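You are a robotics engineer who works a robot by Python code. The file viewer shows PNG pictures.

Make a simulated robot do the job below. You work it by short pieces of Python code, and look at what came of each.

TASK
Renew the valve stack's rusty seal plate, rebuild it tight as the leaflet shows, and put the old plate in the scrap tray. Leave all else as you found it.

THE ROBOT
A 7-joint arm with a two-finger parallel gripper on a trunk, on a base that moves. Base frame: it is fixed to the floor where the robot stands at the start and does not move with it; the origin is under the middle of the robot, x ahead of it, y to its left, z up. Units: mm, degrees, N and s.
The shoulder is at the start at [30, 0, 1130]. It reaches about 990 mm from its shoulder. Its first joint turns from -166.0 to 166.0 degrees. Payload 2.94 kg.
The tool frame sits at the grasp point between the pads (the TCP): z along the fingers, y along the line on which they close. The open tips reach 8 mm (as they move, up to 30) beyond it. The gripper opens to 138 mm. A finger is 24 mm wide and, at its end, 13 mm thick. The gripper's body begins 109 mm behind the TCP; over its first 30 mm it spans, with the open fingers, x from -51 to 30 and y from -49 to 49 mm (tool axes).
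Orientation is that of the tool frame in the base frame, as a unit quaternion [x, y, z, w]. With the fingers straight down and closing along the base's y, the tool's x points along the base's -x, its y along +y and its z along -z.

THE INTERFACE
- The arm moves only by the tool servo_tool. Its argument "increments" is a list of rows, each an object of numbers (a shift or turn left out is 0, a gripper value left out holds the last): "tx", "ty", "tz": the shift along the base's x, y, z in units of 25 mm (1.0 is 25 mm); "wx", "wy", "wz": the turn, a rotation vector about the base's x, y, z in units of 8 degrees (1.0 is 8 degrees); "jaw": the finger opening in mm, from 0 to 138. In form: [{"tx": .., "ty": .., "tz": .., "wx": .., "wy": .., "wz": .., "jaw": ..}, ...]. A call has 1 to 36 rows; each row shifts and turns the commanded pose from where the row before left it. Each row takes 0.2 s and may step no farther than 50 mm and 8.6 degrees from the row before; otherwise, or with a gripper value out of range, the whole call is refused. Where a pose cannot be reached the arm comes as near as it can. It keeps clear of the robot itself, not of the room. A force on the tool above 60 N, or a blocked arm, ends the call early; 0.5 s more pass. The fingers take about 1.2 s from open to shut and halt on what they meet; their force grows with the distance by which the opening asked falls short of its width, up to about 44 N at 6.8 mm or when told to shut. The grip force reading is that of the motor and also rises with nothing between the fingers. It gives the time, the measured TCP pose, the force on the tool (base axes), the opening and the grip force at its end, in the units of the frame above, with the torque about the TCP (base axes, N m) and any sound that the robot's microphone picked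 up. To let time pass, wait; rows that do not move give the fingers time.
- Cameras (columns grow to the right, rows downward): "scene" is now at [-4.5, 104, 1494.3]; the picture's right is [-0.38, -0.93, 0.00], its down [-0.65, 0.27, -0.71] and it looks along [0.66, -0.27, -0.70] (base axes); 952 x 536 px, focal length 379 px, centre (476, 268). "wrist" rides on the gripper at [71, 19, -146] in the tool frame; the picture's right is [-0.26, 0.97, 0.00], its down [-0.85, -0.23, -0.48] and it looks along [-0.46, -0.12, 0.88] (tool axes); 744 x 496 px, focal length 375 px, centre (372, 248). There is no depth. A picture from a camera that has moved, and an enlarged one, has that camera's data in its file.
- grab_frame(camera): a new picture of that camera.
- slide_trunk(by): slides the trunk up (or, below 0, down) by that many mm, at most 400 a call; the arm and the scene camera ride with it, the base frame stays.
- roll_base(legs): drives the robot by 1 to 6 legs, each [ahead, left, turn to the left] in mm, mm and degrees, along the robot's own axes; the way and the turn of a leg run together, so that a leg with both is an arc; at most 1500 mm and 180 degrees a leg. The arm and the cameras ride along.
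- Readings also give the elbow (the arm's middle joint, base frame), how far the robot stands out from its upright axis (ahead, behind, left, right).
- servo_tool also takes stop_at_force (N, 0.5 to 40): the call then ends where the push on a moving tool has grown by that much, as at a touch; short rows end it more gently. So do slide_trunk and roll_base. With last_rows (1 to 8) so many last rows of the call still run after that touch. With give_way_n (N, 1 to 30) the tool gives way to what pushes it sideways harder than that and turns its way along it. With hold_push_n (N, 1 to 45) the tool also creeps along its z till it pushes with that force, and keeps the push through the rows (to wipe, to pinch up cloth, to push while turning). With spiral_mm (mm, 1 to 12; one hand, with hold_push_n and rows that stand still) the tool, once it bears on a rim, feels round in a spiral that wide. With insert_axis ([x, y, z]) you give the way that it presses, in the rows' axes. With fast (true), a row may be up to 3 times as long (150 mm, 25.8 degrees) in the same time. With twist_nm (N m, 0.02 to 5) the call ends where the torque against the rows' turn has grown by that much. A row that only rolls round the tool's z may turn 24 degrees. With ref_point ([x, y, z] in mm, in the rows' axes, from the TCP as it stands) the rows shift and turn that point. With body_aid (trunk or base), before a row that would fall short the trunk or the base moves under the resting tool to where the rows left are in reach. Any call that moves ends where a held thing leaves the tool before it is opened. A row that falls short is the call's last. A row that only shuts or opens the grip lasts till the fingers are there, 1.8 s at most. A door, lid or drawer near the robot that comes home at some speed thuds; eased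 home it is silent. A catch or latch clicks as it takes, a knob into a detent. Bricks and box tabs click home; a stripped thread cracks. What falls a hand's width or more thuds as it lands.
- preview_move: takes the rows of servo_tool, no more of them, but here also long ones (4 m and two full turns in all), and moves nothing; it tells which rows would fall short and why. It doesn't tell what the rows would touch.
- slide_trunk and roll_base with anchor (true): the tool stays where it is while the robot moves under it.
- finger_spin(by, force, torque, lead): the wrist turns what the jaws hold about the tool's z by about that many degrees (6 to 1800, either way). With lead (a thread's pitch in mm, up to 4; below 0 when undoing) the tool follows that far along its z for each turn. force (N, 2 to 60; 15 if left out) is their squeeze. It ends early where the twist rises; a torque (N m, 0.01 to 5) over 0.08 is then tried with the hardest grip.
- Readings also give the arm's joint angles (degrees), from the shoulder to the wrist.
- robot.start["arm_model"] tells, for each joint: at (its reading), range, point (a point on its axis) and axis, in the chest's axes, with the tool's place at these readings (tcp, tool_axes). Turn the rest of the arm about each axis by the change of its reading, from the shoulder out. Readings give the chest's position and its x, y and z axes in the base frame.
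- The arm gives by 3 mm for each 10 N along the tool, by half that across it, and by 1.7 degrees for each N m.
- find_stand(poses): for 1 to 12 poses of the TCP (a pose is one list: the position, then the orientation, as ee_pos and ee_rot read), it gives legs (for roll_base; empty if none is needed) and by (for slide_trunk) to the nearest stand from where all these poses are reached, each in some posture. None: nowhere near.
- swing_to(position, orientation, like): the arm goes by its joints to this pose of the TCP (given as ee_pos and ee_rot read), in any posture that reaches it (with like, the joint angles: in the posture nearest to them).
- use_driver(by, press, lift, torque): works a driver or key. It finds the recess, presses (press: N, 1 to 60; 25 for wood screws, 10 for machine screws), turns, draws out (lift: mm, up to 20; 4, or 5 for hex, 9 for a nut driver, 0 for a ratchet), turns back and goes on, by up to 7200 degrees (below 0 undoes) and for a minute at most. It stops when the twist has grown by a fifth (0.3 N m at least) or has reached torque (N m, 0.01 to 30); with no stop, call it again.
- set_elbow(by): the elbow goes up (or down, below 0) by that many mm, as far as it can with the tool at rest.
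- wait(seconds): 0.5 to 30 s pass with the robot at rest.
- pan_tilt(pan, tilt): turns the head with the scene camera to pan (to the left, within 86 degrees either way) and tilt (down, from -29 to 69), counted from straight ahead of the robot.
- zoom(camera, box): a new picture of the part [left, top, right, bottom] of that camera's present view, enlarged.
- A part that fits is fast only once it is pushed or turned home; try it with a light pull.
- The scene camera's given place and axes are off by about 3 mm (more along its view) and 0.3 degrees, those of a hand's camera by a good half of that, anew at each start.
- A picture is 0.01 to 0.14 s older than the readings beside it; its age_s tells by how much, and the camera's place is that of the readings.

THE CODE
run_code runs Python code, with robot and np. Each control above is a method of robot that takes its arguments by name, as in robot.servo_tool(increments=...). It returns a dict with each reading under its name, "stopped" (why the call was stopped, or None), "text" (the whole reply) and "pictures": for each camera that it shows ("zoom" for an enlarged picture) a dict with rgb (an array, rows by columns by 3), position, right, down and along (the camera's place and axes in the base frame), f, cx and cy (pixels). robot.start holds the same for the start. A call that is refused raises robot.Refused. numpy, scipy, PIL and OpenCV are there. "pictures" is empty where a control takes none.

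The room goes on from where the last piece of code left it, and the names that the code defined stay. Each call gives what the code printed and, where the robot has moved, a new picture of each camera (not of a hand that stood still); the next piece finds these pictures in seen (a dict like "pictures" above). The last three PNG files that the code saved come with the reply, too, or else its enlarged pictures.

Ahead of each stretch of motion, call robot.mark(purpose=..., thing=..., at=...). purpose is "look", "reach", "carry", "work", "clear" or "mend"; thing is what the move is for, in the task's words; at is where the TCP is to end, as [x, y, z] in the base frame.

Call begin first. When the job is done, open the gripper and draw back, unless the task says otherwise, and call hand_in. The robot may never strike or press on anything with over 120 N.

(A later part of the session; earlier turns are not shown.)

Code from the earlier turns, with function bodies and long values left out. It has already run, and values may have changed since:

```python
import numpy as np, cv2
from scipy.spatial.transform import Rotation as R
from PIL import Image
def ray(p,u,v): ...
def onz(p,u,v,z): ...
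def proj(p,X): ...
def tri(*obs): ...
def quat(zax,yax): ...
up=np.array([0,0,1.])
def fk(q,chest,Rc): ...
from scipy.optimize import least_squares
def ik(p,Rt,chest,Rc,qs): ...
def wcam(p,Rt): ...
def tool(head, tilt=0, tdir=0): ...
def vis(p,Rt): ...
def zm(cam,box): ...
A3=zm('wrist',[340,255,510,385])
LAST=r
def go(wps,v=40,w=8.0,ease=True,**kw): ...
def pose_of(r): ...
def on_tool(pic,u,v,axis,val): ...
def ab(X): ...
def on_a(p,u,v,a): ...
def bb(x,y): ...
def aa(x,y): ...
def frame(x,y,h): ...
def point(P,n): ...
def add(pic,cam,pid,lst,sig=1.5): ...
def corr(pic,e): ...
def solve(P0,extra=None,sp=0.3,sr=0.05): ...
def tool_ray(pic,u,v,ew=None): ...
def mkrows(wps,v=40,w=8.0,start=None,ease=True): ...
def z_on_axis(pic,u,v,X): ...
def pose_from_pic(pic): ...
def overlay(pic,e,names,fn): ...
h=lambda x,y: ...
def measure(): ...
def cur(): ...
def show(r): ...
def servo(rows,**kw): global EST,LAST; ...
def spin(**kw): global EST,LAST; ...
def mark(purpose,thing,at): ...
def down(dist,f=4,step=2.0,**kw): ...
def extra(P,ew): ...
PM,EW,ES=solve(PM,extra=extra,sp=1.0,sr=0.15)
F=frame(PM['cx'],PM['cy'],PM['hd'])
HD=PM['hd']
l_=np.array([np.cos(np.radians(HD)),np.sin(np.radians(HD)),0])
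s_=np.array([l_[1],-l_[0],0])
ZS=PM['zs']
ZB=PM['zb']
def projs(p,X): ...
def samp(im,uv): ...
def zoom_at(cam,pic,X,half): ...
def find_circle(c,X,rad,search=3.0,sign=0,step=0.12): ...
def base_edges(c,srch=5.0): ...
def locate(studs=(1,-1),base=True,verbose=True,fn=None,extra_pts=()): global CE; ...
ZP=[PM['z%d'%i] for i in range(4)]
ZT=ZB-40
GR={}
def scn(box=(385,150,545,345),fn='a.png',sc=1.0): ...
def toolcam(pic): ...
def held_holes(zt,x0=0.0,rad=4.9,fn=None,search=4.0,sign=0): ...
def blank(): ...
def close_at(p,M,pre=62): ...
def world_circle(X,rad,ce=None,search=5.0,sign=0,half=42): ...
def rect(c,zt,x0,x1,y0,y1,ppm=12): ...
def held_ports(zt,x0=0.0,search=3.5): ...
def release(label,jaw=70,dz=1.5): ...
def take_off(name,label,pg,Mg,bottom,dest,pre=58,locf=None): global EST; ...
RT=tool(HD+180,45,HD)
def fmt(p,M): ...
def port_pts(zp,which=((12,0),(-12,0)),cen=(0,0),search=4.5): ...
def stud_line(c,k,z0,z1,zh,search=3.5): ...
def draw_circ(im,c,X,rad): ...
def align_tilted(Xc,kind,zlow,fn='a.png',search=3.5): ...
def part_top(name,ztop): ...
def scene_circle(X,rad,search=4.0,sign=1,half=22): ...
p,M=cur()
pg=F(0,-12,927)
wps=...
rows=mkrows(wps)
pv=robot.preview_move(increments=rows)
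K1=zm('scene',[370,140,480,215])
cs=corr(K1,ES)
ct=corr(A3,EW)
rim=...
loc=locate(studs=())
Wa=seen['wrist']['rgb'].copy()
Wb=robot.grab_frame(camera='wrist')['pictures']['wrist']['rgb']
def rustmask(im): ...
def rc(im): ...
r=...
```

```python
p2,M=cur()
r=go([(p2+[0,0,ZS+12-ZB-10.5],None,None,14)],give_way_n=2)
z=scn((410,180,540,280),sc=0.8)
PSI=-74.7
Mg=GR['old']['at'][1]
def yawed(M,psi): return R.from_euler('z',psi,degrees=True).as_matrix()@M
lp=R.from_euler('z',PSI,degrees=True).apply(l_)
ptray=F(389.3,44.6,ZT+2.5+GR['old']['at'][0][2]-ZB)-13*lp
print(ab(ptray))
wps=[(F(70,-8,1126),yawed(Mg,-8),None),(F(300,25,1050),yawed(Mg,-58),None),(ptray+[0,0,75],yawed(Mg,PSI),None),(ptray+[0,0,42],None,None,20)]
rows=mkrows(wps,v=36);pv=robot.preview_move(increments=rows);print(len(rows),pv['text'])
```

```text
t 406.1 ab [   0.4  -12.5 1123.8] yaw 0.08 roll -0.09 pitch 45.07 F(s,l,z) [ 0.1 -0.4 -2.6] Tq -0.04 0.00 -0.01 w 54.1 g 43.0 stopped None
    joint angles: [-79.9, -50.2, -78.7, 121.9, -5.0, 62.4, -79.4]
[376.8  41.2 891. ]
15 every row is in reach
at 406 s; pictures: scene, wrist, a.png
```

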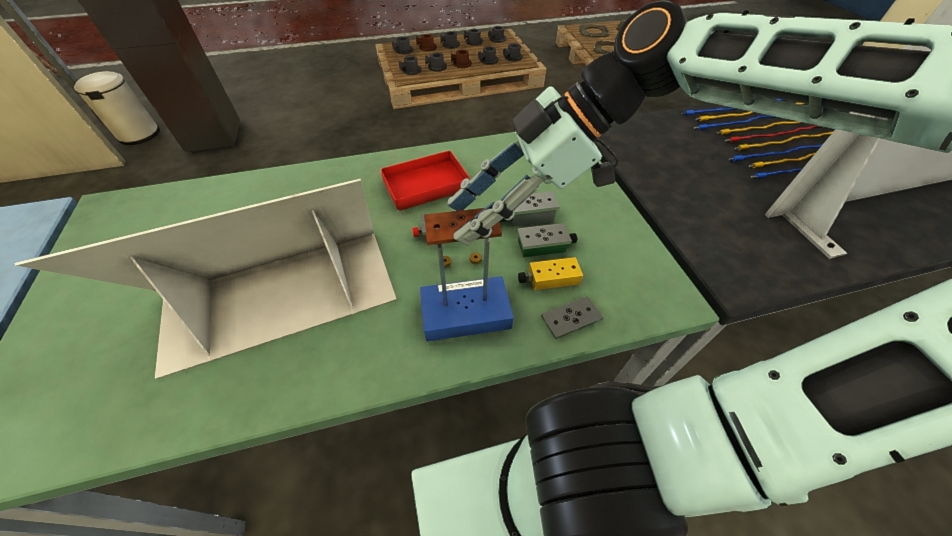

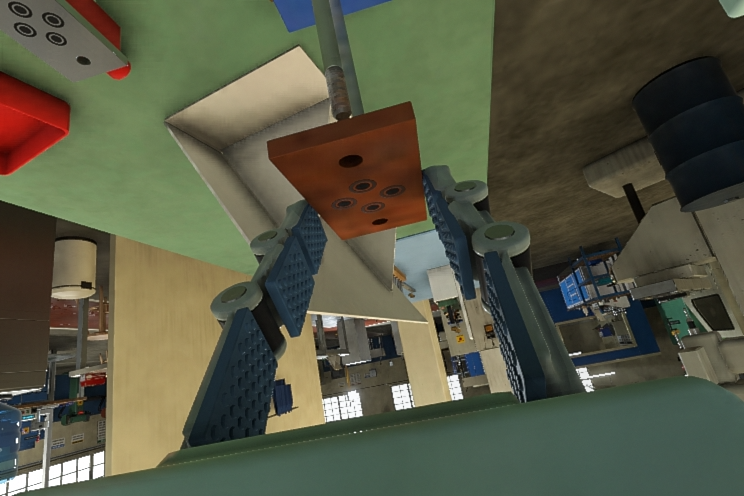

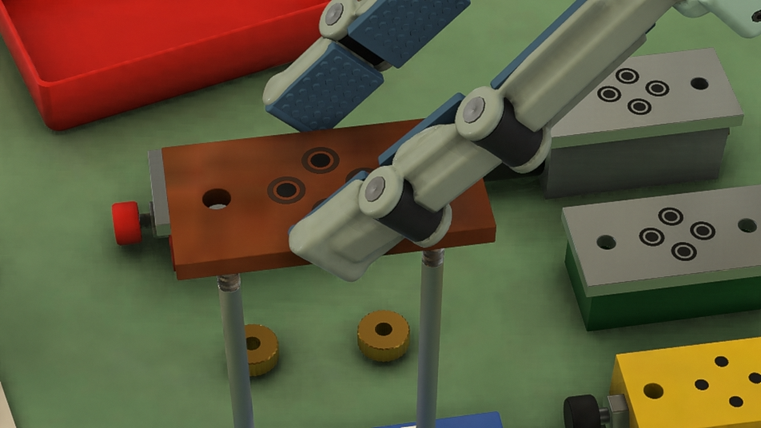

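```python
r=servo(rows);print(ab(np.array(LAST['elbow'])))
W=robot.grab_frame(camera='wrist')['pictures']['wrist']
S=robot.grab_frame(camera='scene')['pictures']['scene']
z=scn((360,110,500,225),sc=0.9)
```

```text
meas-pred [0.7 0.2 0.2] [0.04, -0.07, 0.11]
t 410.2 ab [377.1  41.3 933. ] yaw -74.54 roll -0.05 pitch 14.93 F(s,l,z) [-0.2 -1.  -3.3] Tq -0.03 0.05 0.01 w 54.1 g 43.0 stopped None
    joint angles: [-150.4, -52.8, -136.9, 96.0, -111.8, 17.4, 81.9]
[ -48.5 -168.7 1332.3]
at 410 s; pictures: scene, wrist, a.png
```

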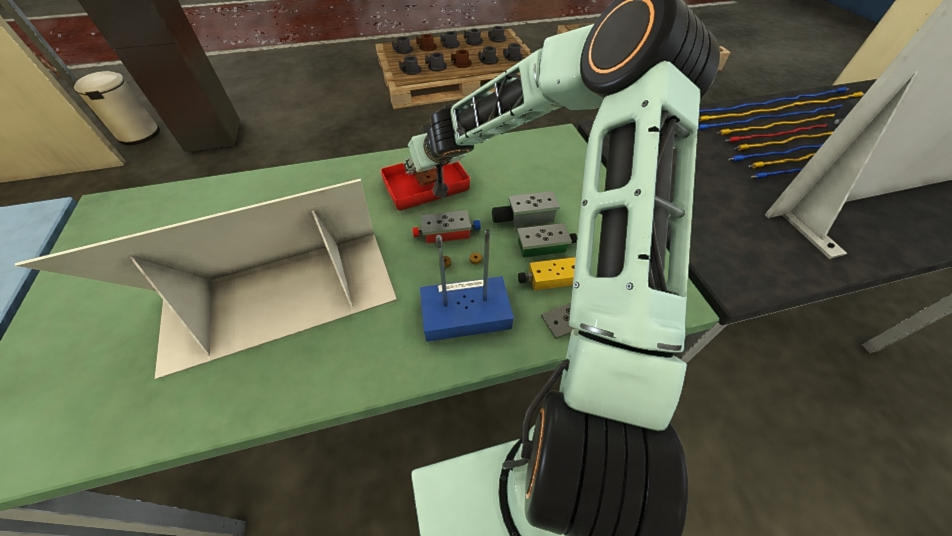

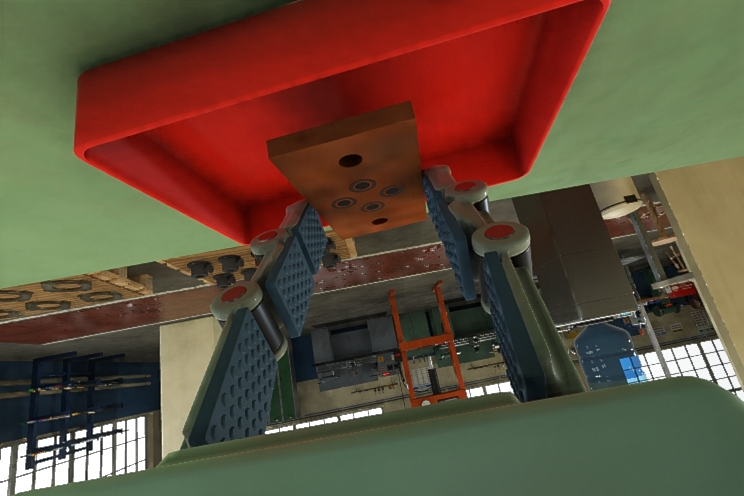

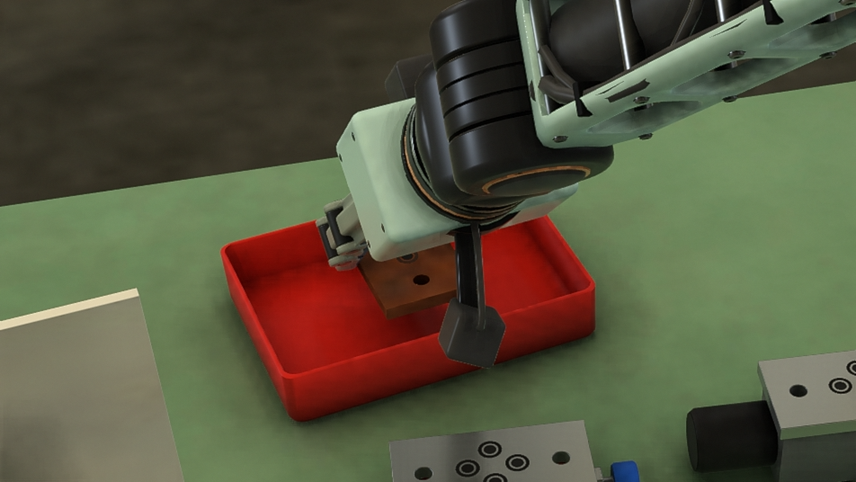

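```python
cW=corr(W,EW);Xc=part_top('old',ZB+4)
for n,uv in dict(nearA=(200,115),nearB=(450,42),farA=(400,203),farB=(500,180),farC=(262,240)).items():
    print(n,round(float((onz(cW,*uv,892.5)-Xc)@lp),1))
print('plate ends',[(onz(cW,*uv,Xc[2]+4)-Xc)@lp for uv in [(270,158),(415,118),(345,238)]])
rows=mkrows([(cur()[0]-[0,0,34],None,None)],v=10);print(robot.preview_move(increments=rows)['text'])
dn=(onz(cW,200,115,892.5)-Xc)@lp
if -68<dn<-56:
    r=servo(rows,stop_at_force=4)
    if not r['stopped']: r=down(14,f=3.5,step=2.0)
blank()
```

```text
nearA -61.7
nearB -61.1
farA 58.6
farB 61.6
farC 63.1
plate ends [np.float64(-50.69447314307564), np.float64(-50.70534747171965), np.float64(51.19064431242232)]
every row is in reach
   meas-pred [ 0.7 -0.3 -0.8] [-0.06, 0.04, -0.04]
t 412.3 ab [377.5  41.1 898.6] yaw -74.56 roll -0.08 pitch 14.88 F(s,l,z) [-0.8  0.2 -3.7] Tq 0.01 0.06 -0.03 w 54.1 g 42.8 stopped None
    joint angles: [-144.9, -62.6, -127.4, 95.6, -119.0, 25.5, 79.4]
t 414.0 ab [378.2  40.6 894.3] yaw -74.67 roll -0.11 pitch 14.76 F(s,l,z) [-0.2 -0.8 -1.9] Tq -0.01 -0.05 -0.03 w 54.1 g 43.0 stopped stopped in row 6: the force on the tool changed by as much as was asked; the commanded pose now lies on the row's line, as far along as the tool got
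    joint angles: [-143.2, -65.4, -124.4, 95.5, -120.2, 27.9, 77.4]
    stopped in row 6: the force on the tool changed by as much as was asked; the commanded pose now lies on the row's line, as far along as the tool got
at 414 s; pictures: scene, wrist
```

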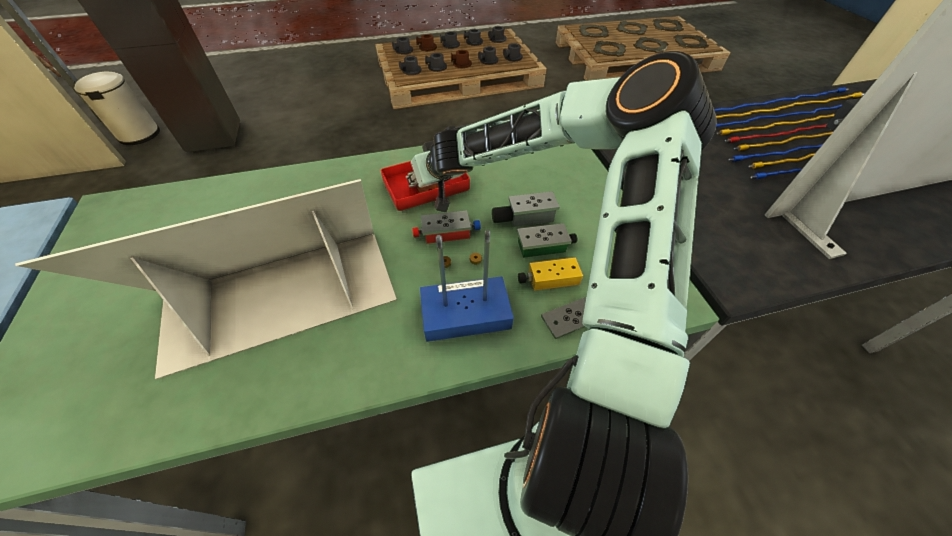

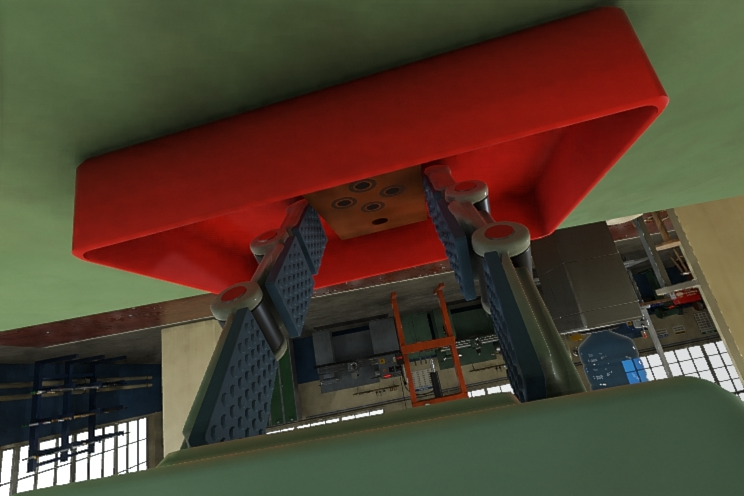

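```python
release('rusty seal plate',jaw=66,dz=0)
p,M=cur()
PN=PM['nh']-HD;RN=yawed(RT,PN);ln=R.from_euler('z',PN,degrees=True).apply(l_);sn=R.from_euler('z',PN,degrees=True).apply(s_)
Xn=np.array([PM['nx'],PM['ny'],ZT+8])
pn=Xn-12.5*ln;pn[2]=ZT+31;print(ab(pn))
wps=[(p+[0,0,70],None,66,25),(F(260,-15,1040),yawed(RT,-48),66),(F(50,-175,1000),yawed(RT,4),66),(pn-14*ln+[0,0,48],RN,66),(pn+[0,0,12],RN,66,20)]
rows=mkrows(wps);pv=robot.preview_move(increments=rows);print(len(rows),pv['text'])
if 'every row' in pv['text']:
    mark('reach','new seal plate',pn)
    r=servo(rows);print(ab(np.array(LAST['elbow'])))
    W=robot.grab_frame(camera='wrist')['pictures']['wrist'];cW=corr(W,EW);zw=corr(zoom_at('wrist',cW,Xn,50),EW)
    p,M=pose_from_pic(W);o=[]
    for a,b in ((0,13),(0,-13),(12,0),(-12,0)):
        uv,X,sc=find_circle(zw,Xn+a*sn+b*ln,6.3,search=7,sign=1,step=0.25);o.append(X-(a*sn+b*ln));print((a,b),np.round([(o[-1]-p)@sn,(o[-1]-p)@ln],2),round(sc))
    z=scn((365,140,620,345),sc=0.9)
```

```text
meas-pred [-1.   0.4 -1.3] [-0.05, -0.06, 0.03]
t 414.5 ab [377.7  40.8 893.7] yaw -74.65 roll -0.14 pitch 14.76 F(s,l,z) [ 0. -0. -1.] Tq 0.00 0.02 0.03 w 65.7 g 0.1 stopped None
    joint angles: [-143.1, -65.4, -124.3, 95.6, -120.4, 28.0, 77.6]
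[ -39.8 -209.6  887.8]
20 every row is in reach
   meas-pred [-0.5  1.  -1.8] [-0.27, -0.18, -0.04]
t 418.9 ab [ -40.1 -209.1  898.9] yaw 14.01 roll -0.06 pitch 43.99 F(s,l,z) [-0.2 -0.3  0.5] Tq -0.02 0.01 0.01 w 65.7 g 0.0 stopped None
    joint angles: [-82.5, -70.7, -112.6, 107.7, -30.1, 75.0, -112.8]
[-310.9 -409.  1242.4]
(0, 13) [ 1.  14.8] 25
(0, -13) [ 1.  14.6] 25
(12, 0) [ 1.1 14.7] 25
(-12, 0) [ 0.8 14.7] 25
at 419 s; pictures: scene, wrist, a.png
```

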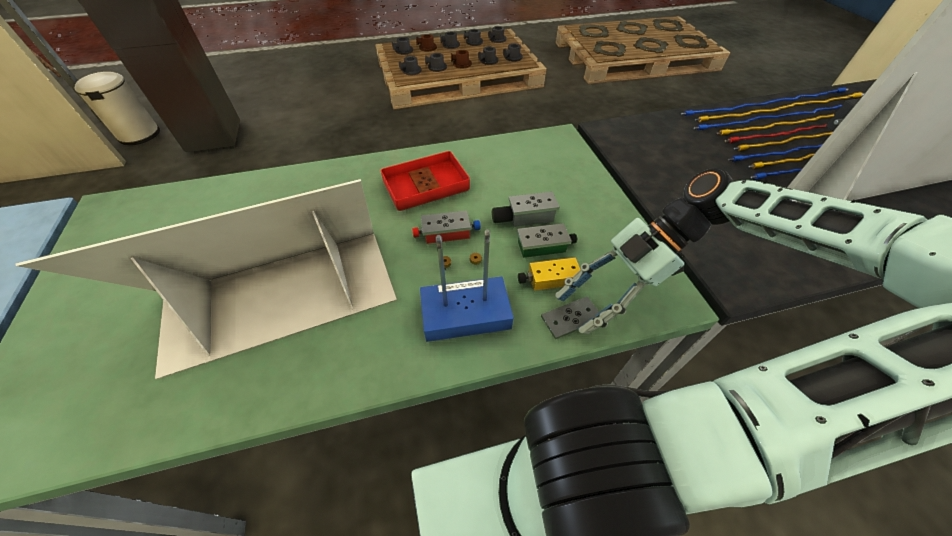

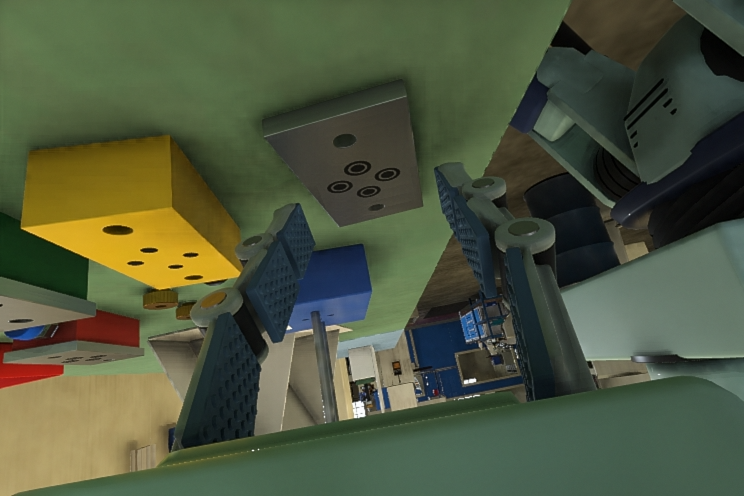

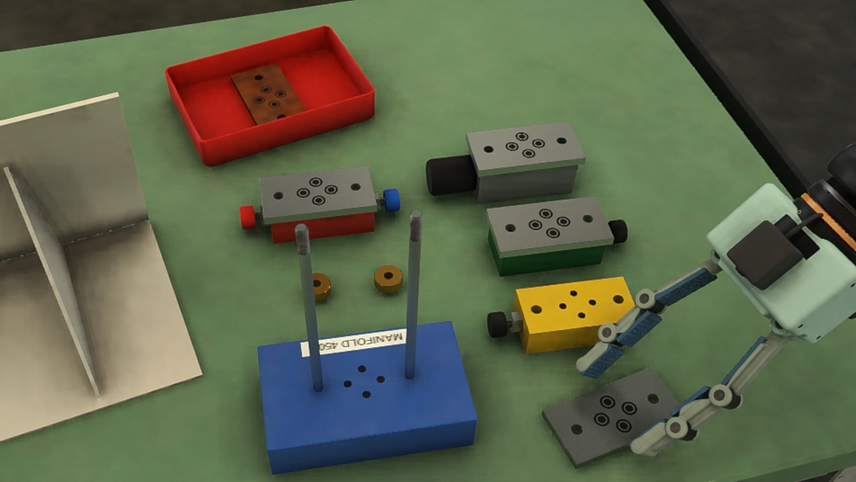

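```python
p,M=cur()
d=1.0*sn+0.8*ln
r=servo([dict(tx=d[0]/50,ty=d[1]/50,tz=-3/25,jaw=60)]*2+[dict(tz=-2/25)]*6,stop_at_force=3)
assert r['stopped']
print(fmt(*cur()))
r=servo([dict(tz=0.8/25),dict(jaw=0),dict()])
p,M=cur();Wa=robot.grab_frame(camera='wrist')['pictures']['wrist']
def ports_in_hand(Xc,sv,lv,search=5):
    W=robot.grab_frame(camera='wrist')['pictures']['wrist'];cW=corr(W,EW);zw=corr(zoom_at('wrist',cW,Xc,50),EW)
    p,M=pose_from_pic(W);obs=[]
    for a,b in ((0,13),(0,-13),(12,0),(-12,0)):
        uv,X,sc=find_circle(zw,Xc+a*sv+b*lv,6.3,search=search,sign=1,step=0.25);obs.append((a,b,uv,sc))
    for b in (-36,36):
        uv,X,sc=find_circle(zw,np.mean([onz(zw,*o[2],Xc[2]) for o in obs[:4]],axis=0)+b*lv,4.75,search=2.0,sign=1,step=0.2);obs.append((0,b,uv,sc))
    def f(x):
        Rr=R.from_rotvec(np.radians(x[3]*sv+x[4]*lv+x[5]*up))
        return np.r_[np.concatenate([(proj(zw,Xc+x[0]*sv+x[1]*lv+x[2]*up+Rr.apply(a*sv+b*lv))-uv)/(0.7 if abs(b)<20 else 2) for a,b,uv,sc in obs]),x[3]/2,x[4]/1,x[5]/1]
    s=least_squares(f,np.zeros(6),loss='soft_l1');x=s.x;Xo=Xc+x[0]*sv+x[1]*lv+x[2]*up
    print('   plate centre from TCP (s,l,z)',np.round([(Xo-p)@sv,(Xo-p)@lv,(Xo-p)[2]],2),'pitch,roll,yaw',np.round(x[3:],2).tolist(),'rms %.2f'%np.sqrt((s.fun**2).mean()),[round(o[3]) for o in obs])
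    return M.T@(Xo-p),[o[2] for o in obs]
hn,uv0=ports_in_hand(p+13*ln+[0,0,-23],sn,ln)
GR['new']=dict(at=(p,M),loc=hn)
z=scn((530,275,630,345),sc=0.8)
```

```text
t 420.9 ab [ -39.3 -206.6  888.8] yaw 13.98 roll -0.07 pitch 43.93 F(s,l,z) [ 1.8 -0.5  1. ] Tq 0.03 0.01 0.02 w 60.1 g 0.1 stopped stopped in row 7: the force on the tool changed by as much as was asked; the commanded pose now lies on the row's line, as far along as the tool got
    joint angles: [-82.9, -71.7, -113.4, 107.6, -31.1, 74.2, -112.8]
    stopped in row 7: the force on the tool changed by as much as was asked; the commanded pose now lies on the row's line, as far along as the tool got
ab [ -39.3 -206.6  888.8] yaw 13.98 roll -0.07 pitch 43.93
   meas-pred [-1.6 -1.2 -1.3] [-0.08, -0.05, -0.03]
t 421.9 ab [ -40.1 -207.2  888.9] yaw 13.97 roll -0.08 pitch 43.89 F(s,l,z) [ 0.1 -0.   0.6] Tq 0.07 0.12 0.04 w 53.5 g 42.9 stopped None
    joint angles: [-82.7, -71.6, -113.4, 107.9, -31.1, 74.1, -112.8]
   plate centre from TCP (s,l,z) [  0.1  11.5 -22.4] pitch,roll,yaw [0.04, -0.04, 0.08] rms 0.49 [25, 25, 25, 25, 10, 14]
at 422 s; pictures: scene, wrist, a.png
```

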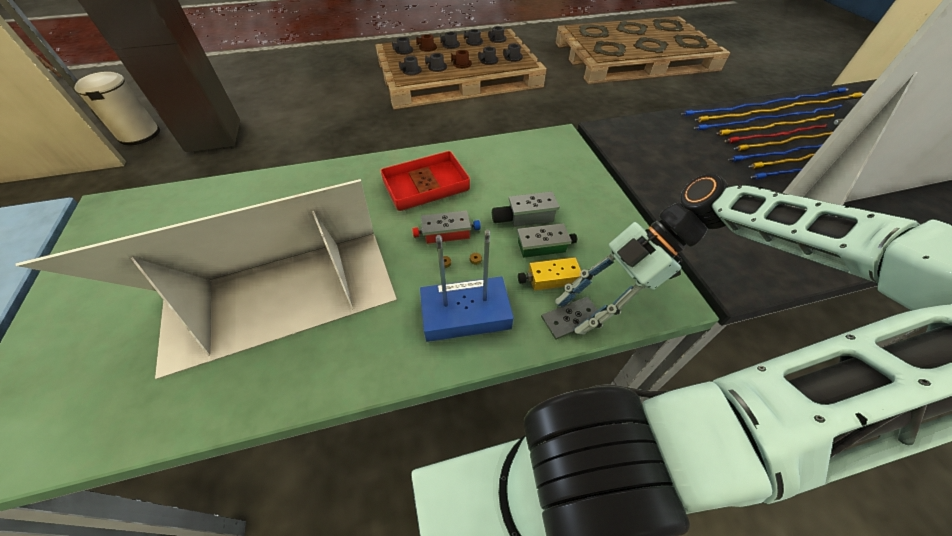

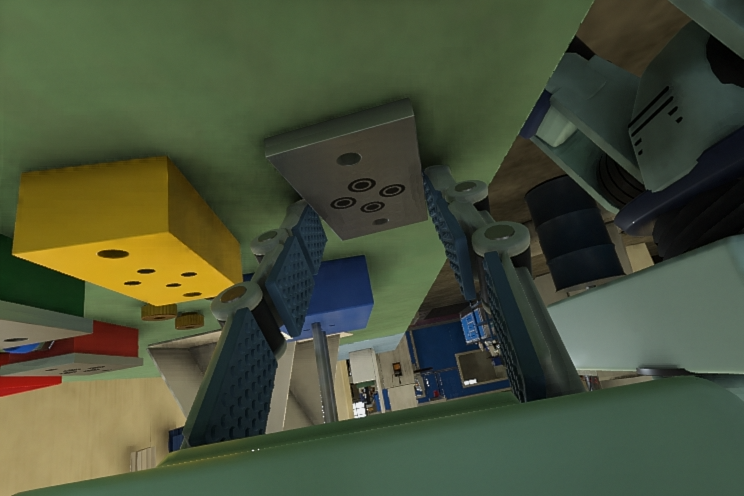

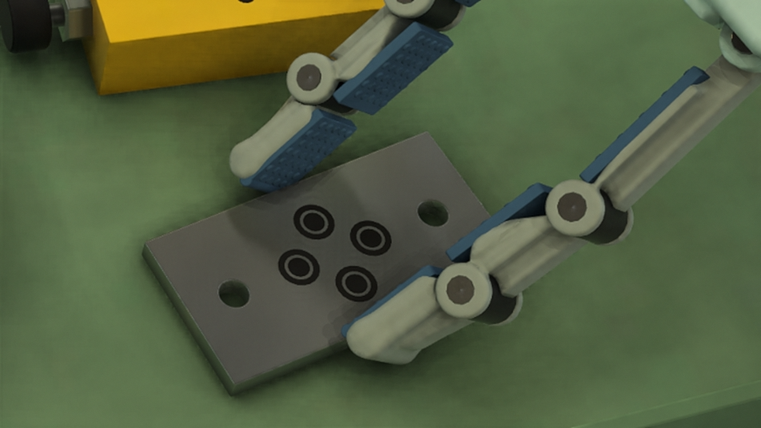

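```python
def part_top(name,ztop=None):
    g=GR[name]
    if 'loc' in g: lc=g['loc']
    else: lc=g['at'][1].T@(F(0,0,ztop)-g['at'][0])
    p,M=cur();return p+M@lc
p,M=cur()
Mi=yawed(M,-np.degrees(np.arctan2(-(M[:,1]@l_),-(M[:,1]@s_))))
off=Mi@hn
ph=F(0,0,ZS+6+8)-off;print(ab(ph))
mark('carry','new seal plate, onto the studs and down to the base',F(0,0,ZB+8)-off)
r=go([(p+[0,0,20],None,None,12),(F(-18,-140,1128),yawed(Mi,5),None),(ph+[0,0,12],Mi,None,30),(ph,None,None,10)],v=36)
Xc=part_top('new')
hn2,uv1=ports_in_hand(Xc,s_,l_)
x=align_tilted(Xc,'plate',930)
```

```text
[  -0.1  -11.5 1116.4]
   meas-pred [ 0.6 -1.2  0.1] [0.03, 0.15, 0.29]
t 425.4 ab [   0.3  -12.1 1116.5] yaw 0.14 roll -0.00 pitch 44.75 F(s,l,z) [-0.2 -0.5 -3.5] Tq -0.03 -0.00 0.00 w 53.5 g 42.8 stopped None
    joint angles: [-79.2, -44.8, -82.1, 122.4, 0.5, 61.5, -86.2]
   plate centre from TCP (s,l,z) [ -0.1  11.1 -22.2] pitch,roll,yaw [0.12, 0.05, 0.44] rms 0.44 [25, 25, 25, 25, 13, 19]
   scene (0, 13) d -2.04 score 25 at [  -0.4   11.3 1094.1]
   scene (12, 0) d -1.93 score 25 at [  11.8   -1.7 1094.1]
   scene studs 0.40 0.09 (np.float64(6.0), np.float64(-0.002), 3.85, 80) (np.float64(5.5), np.float64(-0.002), 3.85, 74)
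   wrist stud -0.20 (np.float64(6.2), np.float64(0.0), 3.85, 30)
   wrist (0, -13) d -0.31 score 25 at [   0.3  -15.1 1094.1]
   wrist (0, 13) d -0.15 score 25 at [   0.1   10.6 1094.1]
   wrist (12, 0) d -0.48 score 25 at [  12.3   -2.3 1094.1]
   wrist (-12, 0) d -0.27 score 25 at [ -11.6   -2.4 1094.1]
   part offset a 0.09 b -2.02 yaw 0.17 res [0.03, -0.03, -0.05, -0.1, 0.03, 0.11, 0.02]
at 425 s; pictures: scene, wrist, a.png
```

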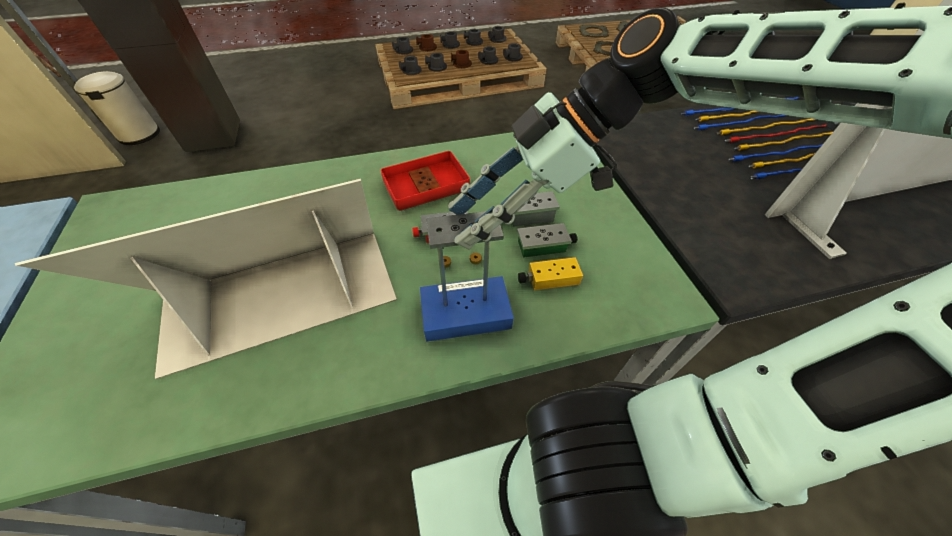

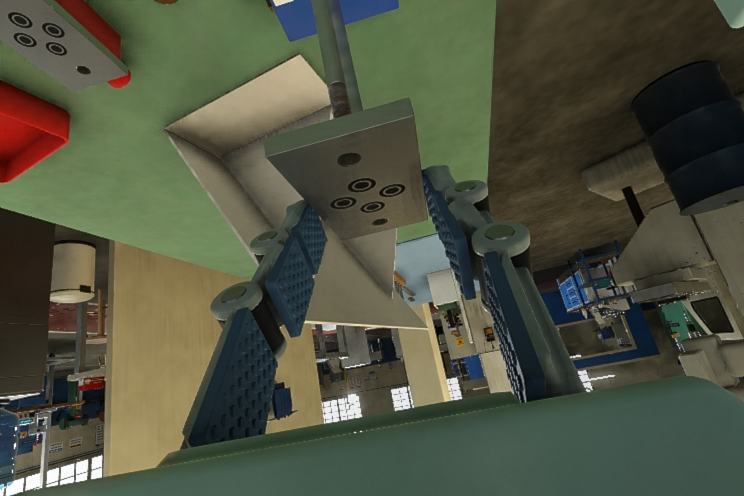

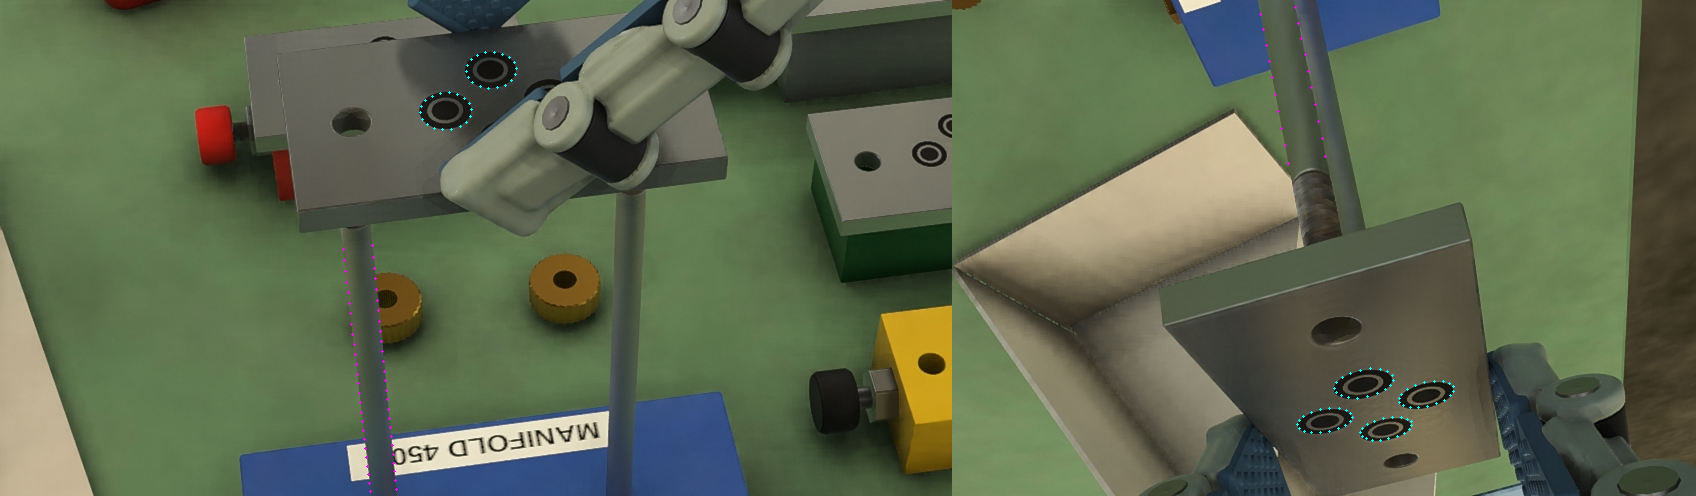

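```python
def nudge(x,dz,Xc=None):
    p,M=cur();d=-x[0]*s_-x[1]*l_+dz*up
    if Xc is not None: d=d+(yawed(np.eye(3),-x[2])-np.eye(3))@(p-Xc)
    row=dict(tx=float(d[0]/50),ty=float(d[1]/50),tz=float(d[2]/50),wz=float(-x[2]/16))
    return servo([row,row])
nudge([x[0],x[1],0.25],-3,Xc)
Xc=part_top('new');x=align_tilted(Xc,'plate',930)
if np.hypot(x[0],x[1])<0.7:
    r=down(20,f=3,step=2.0)
    z=scn((410,190,520,270),fn='b.png',sc=0.8)
```

```text
meas-pred [ 0.7 -1.5 -0.6] [-0.13, 0.12, 0.01]
t 426.0 ab [   0.5  -10.8 1113.2] yaw -0.10 roll 0.06 pitch 44.69 F(s,l,z) [ 0.5  0.2 -4. ] Tq -0.02 -0.03 0.01 w 53.5 g 43.0 stopped None
    joint angles: [-79.3, -44.7, -82.3, 122.9, 0.5, 60.6, -86.0]
   scene (0, 13) d -0.23 score 25 at [   0.7   13.  1090.8]
   scene (12, 0) d -0.19 score 25 at [  12.8   -0.1 1090.8]
   scene studs 0.40 0.04 (np.float64(6.1), np.float64(-0.002), 3.85, 80) (np.float64(5.4), np.float64(-0.002), 3.85, 74)
   wrist stud 0.40 (np.float64(5.9), np.float64(0.0), 3.85, 32)
   wrist (0, -13) d -1.01 score 25 at [   0.4  -15.  1090.8]
   wrist (0, 13) d -1.02 score 25 at [   0.4   10.6 1090.8]
   wrist (12, 0) d -1.22 score 25 at [  12.4   -2.4 1090.8]
   wrist (-12, 0) d -1.03 score 25 at [ -11.4   -2.1 1090.8]
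   part offset a 1.04 b -0.32 yaw -0.09 res [0.01, -0.02, -0.04, -0.07, 0.13, -0.02, 0.01]
at 426 s; pictures: scene, wrist, a.png
```

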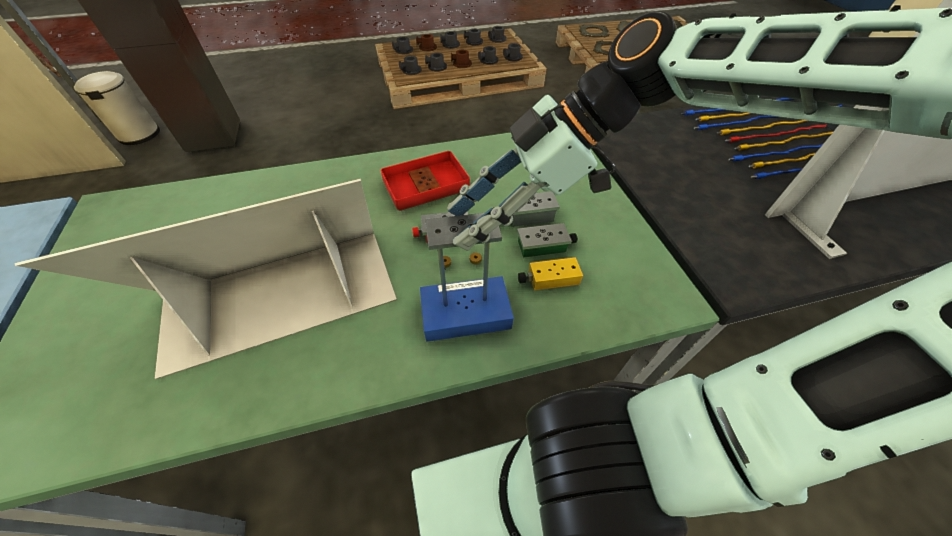

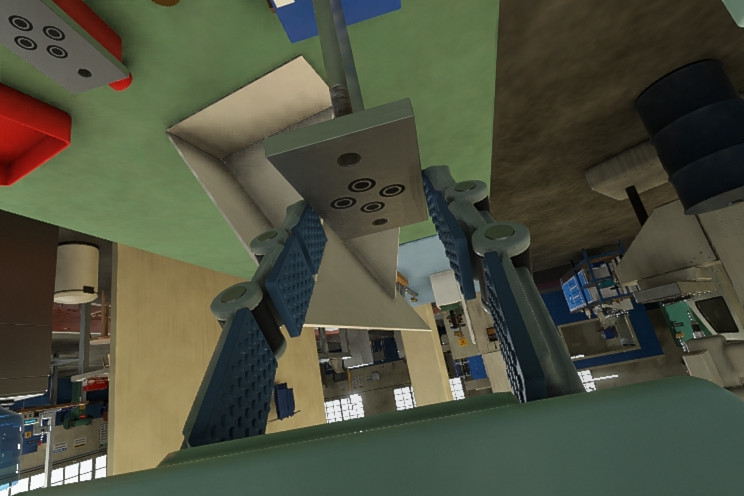

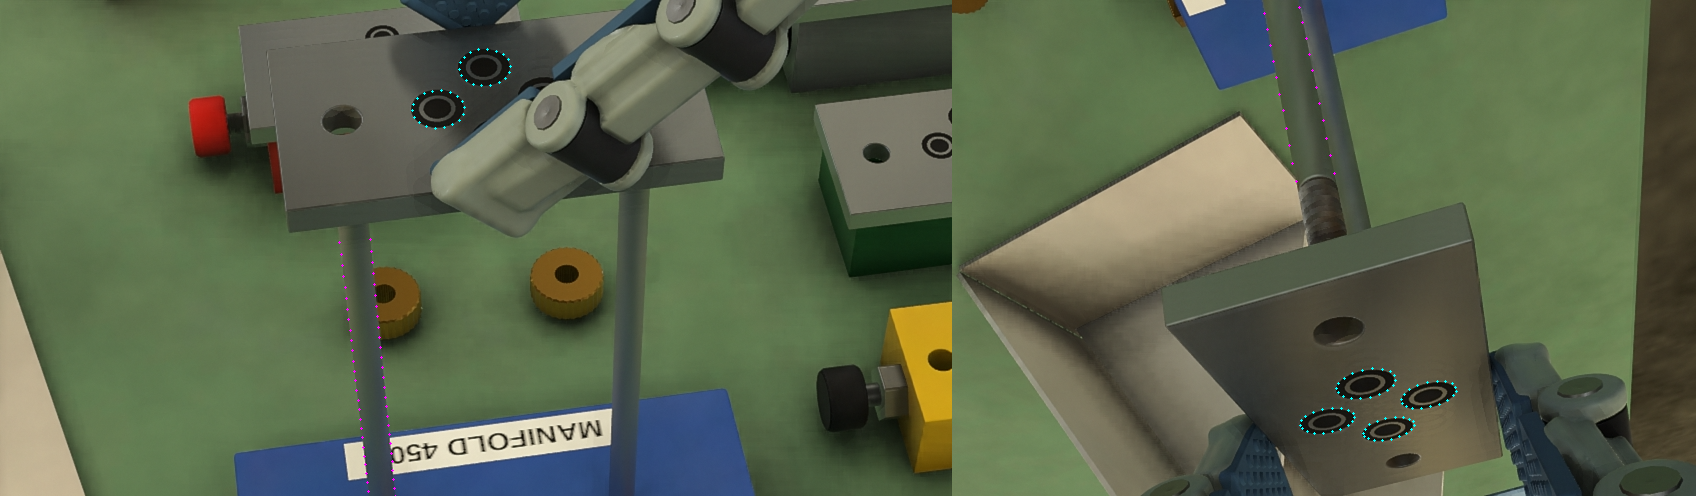

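```python
def thread(x,dist=20,f=3,gain=0.8):
    d=-gain*(x[0]*s_+x[1]*l_)
    n=int(np.ceil(dist/2))
    return servo([dict(tx=float(d[0]/25),ty=float(d[1]/25),tz=-0.5/25,wz=float(-gain*x[2]/8))]+[dict(tz=-dist/n/25)]*n,stop_at_force=f)
r=thread(x)
z=scn((410,190,520,270),fn='b.png',sc=0.8)
```

```text
meas-pred [-0.7  1.3 -0.9] [-0.08, 0.0, -0.08]
t 428.5 ab [  -0.7   -9.9 1092.2] yaw -0.07 roll 0.06 pitch 44.65 F(s,l,z) [ 0.4  0.8 -3.4] Tq -0.04 0.04 0.03 w 53.5 g 42.7 stopped None
    joint angles: [-80.6, -45.7, -84.9, 124.9, -0.9, 57.9, -87.0]
at 429 s; pictures: scene, wrist, b.png
```

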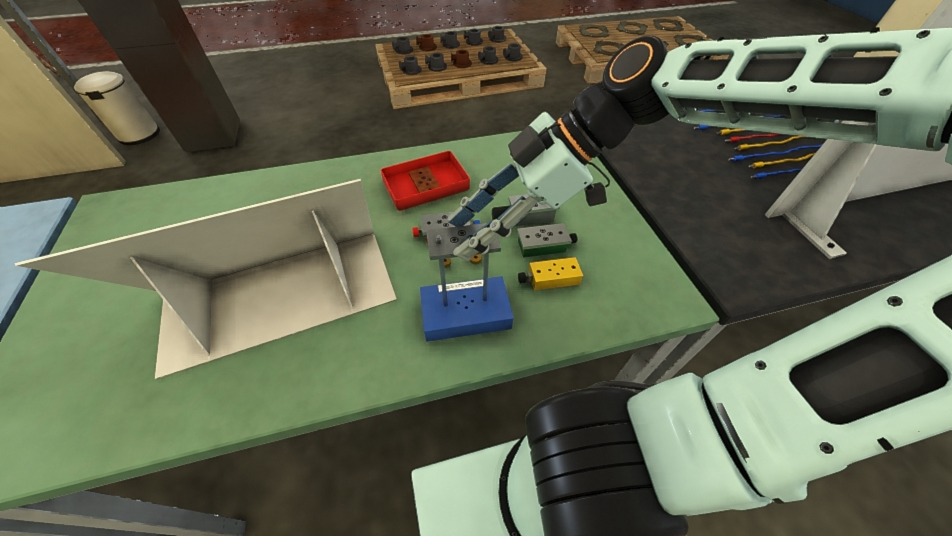

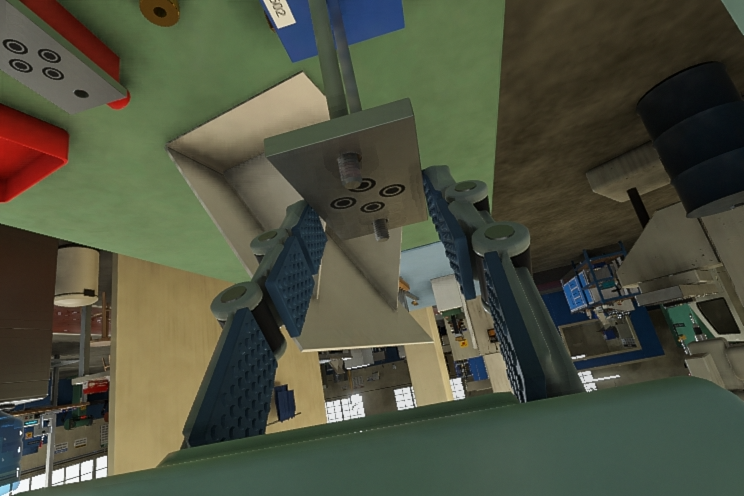

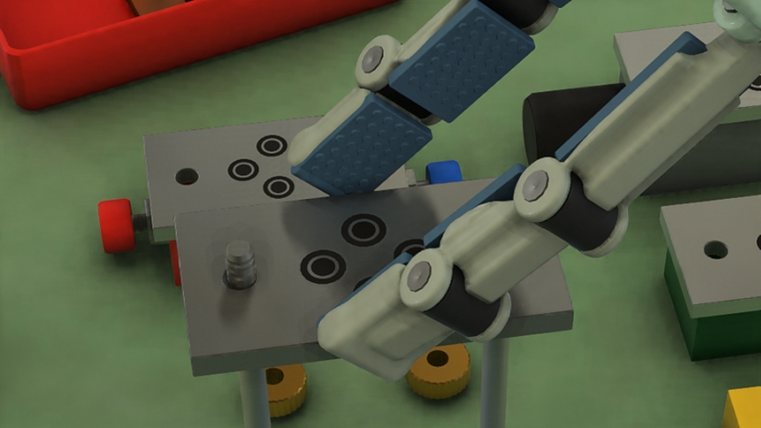

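```python
def slide_on(zseat,f=4,margin=8,gw=2):
    p,M=cur()
    r=go([(np.r_[p[:2],zseat+margin],None,None,14)],give_way_n=gw)
    if r['stopped']: return r
    return down(margin+7,f=f,step=2.0)
r=slide_on(ZB+30.4+1)
z=scn((415,255,535,345),fn='b.png',sc=0.8)
```

```text
t 431.6 ab [ -0.3 -10.9 936.3] yaw -0.13 roll 0.10 pitch 44.77 F(s,l,z) [-0.3 -0.7 -3.5] Tq -0.00 0.01 0.00 w 53.5 g 42.9 stopped None
    joint angles: [-94.1, -57.1, -109.4, 130.7, -15.1, 39.6, -92.4]
t 433.4 ab [  0.2 -10.1 929.4] yaw -0.08 roll 0.12 pitch 44.79 F(s,l,z) [ 1.1 -0.2 -3. ] Tq -0.04 0.01 -0.03 w 53.5 g 43.2 stopped stopped in row 6: the force on the tool changed by as much as was asked; the commanded pose now lies on the row's line, as far along as the tool got
    joint angles: [-94.7, -57.8, -110.5, 130.6, -15.9, 38.9, -92.5]
    stopped in row 6: the force on the tool changed by as much as was asked; the commanded pose now lies on the row's line, as far along as the tool got
at 433 s; pictures: scene, wrist, b.png
```

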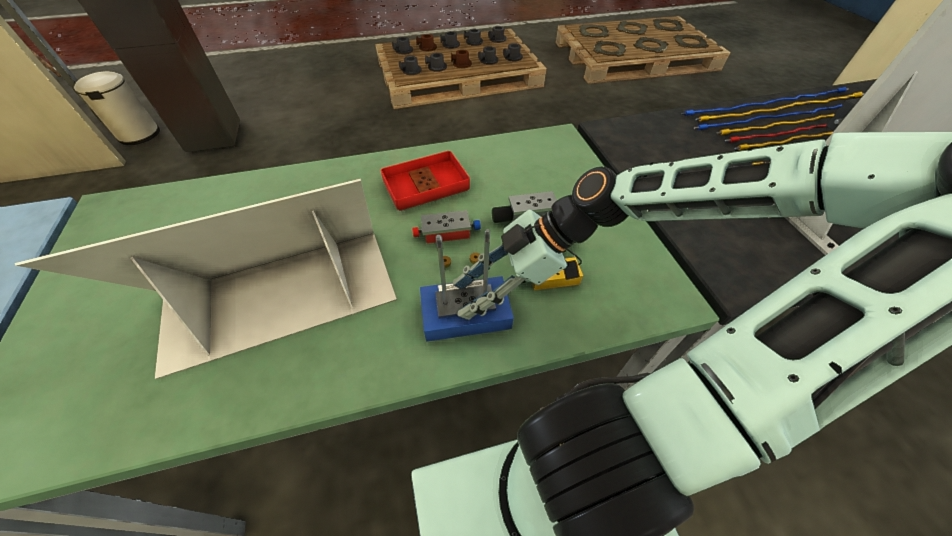

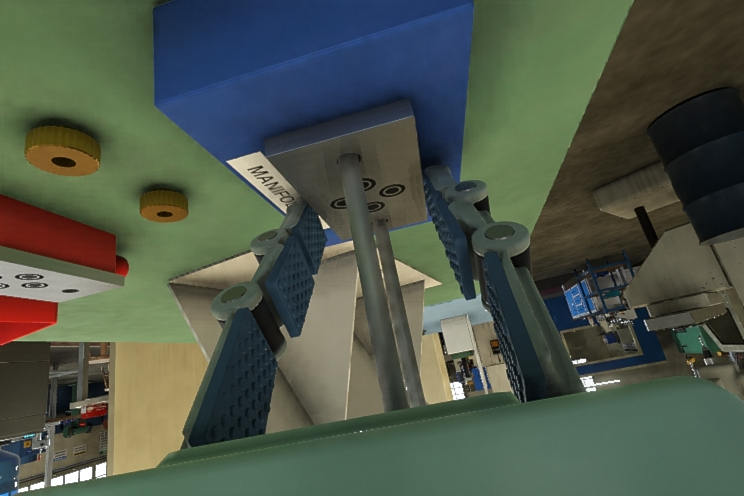

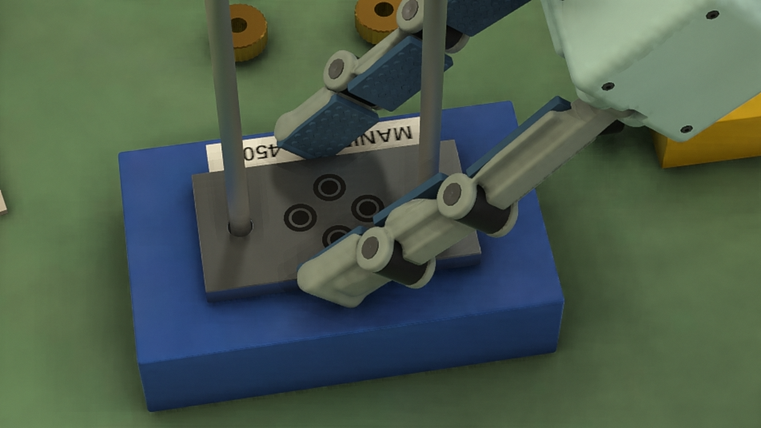

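```python
release('new seal plate',jaw=64,dz=0.4)
pg=F(54.3,-202,892);Mg=RT
wps=[(F(0,-45,963),RT,64,22),(F(0,-105,980),RT,66),(F(46,-190,960),RT,66),(F(54.3,-206,925),RT,66,30),(pg+[0,0,3],RT,66,18)]
rows=mkrows(wps);pv=robot.preview_move(increments=rows);print(len(rows),pv['text'])
mark('reach','yellow module',pg)
r=servo(rows)
def part_rel(Xc,kind,search=6,verbose=True):
    """centre of a lying or held part's top face relative to the TCP, from the wrist picture"""
    W=robot.grab_frame(camera='wrist')['pictures']['wrist'];cW=corr(W,EW);p,M=pose_from_pic(W)
    fe={'plate':[(0,13,6.3),(0,-13,6.3),(12,0,6.3),(-12,0,6.3)],'module':[(0,13,3.3),(0,-13,3.3),(12,0,3.3),(-12,0,3.3),(0,36,4.75),(0,-36,4.75)],'valve':[(0,36,4.75),(0,-36,4.75)]}[kind]
    obs=[];d=np.zeros(3)
    for i,(a,b,rad) in enumerate(fe[::-1] if kind=='module' else fe):
        X0=Xc+a*s_+b*l_;zw=corr(zoom_at('wrist',cW,X0,42),EW)
        uv,X,sc=find_circle(zw,X0+d,rad,search=search if i==0 else 4,sign=1,step=0.25);obs.append((zw,a,b,uv,sc))
        if i==0: d=X-X0
    def f(x):
        Rr=R.from_euler('z',x[3],degrees=True)
        return np.r_[np.concatenate([(proj(zw,Xc+x[:3]+Rr.apply(a*s_+b*l_))-uv)/1.0 for zw,a,b,uv,sc in obs]),x[2]/3]
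    s=least_squares(f,np.zeros(4),loss='soft_l1');Xo=Xc+s.x[:3];rel=Xo-p
    yh=np.degrees(np.arctan2(-(M[:,1]@l_),-(M[:,1]@s_)))
    if verbose: print('   part from TCP (s,l,z)',np.round([rel@s_,rel@l_,rel[2]],2).tolist(),'yaw part %.2f hand %.2f'%(s.x[3],yh),'at',ab(Xo),'rms %.2f'%np.sqrt((s.fun**2).mean()),[round(o[4]) for o in obs])
    return rel,s.x[3]-yh,M.T@rel
rel,dy,lc=part_rel(F(54.3,-190.7,ZT+31),'module');blank()
```

```text
meas-pred [0.1 0.  0.5] [-0.0, -0.0, 0.0]
t 434.0 ab [  0.3 -10.1 929.2] yaw -0.08 roll 0.12 pitch 44.79 F(s,l,z) [-0.   0.1 -0.6] Tq -0.02 0.01 -0.02 w 64.0 g 0.1 stopped None
    joint angles: [-94.8, -57.8, -110.5, 130.6, -15.9, 38.8, -92.4]
11 every row is in reach
   meas-pred [-0.7  0.   0.4] [0.3, -0.01, -0.12]
t 436.5 ab [  53.9 -202.   895.2] yaw -0.06 roll -0.01 pitch 45.15 F(s,l,z) [ 0.5  0.5 -0.3] Tq -0.01 -0.03 0.00 w 65.6 g 0.1 stopped None
    joint angles: [-91.0, -70.1, -116.4, 99.9, -21.9, 65.7, -106.2]
   part from TCP (s,l,z) [0.28, 10.67, -6.08] yaw part -0.50 hand -0.14 at [  54.1 -191.7  888.9] rms 0.61 [21, 24, 25, 25, 25, 25]
at 437 s; pictures: scene, wrist
```

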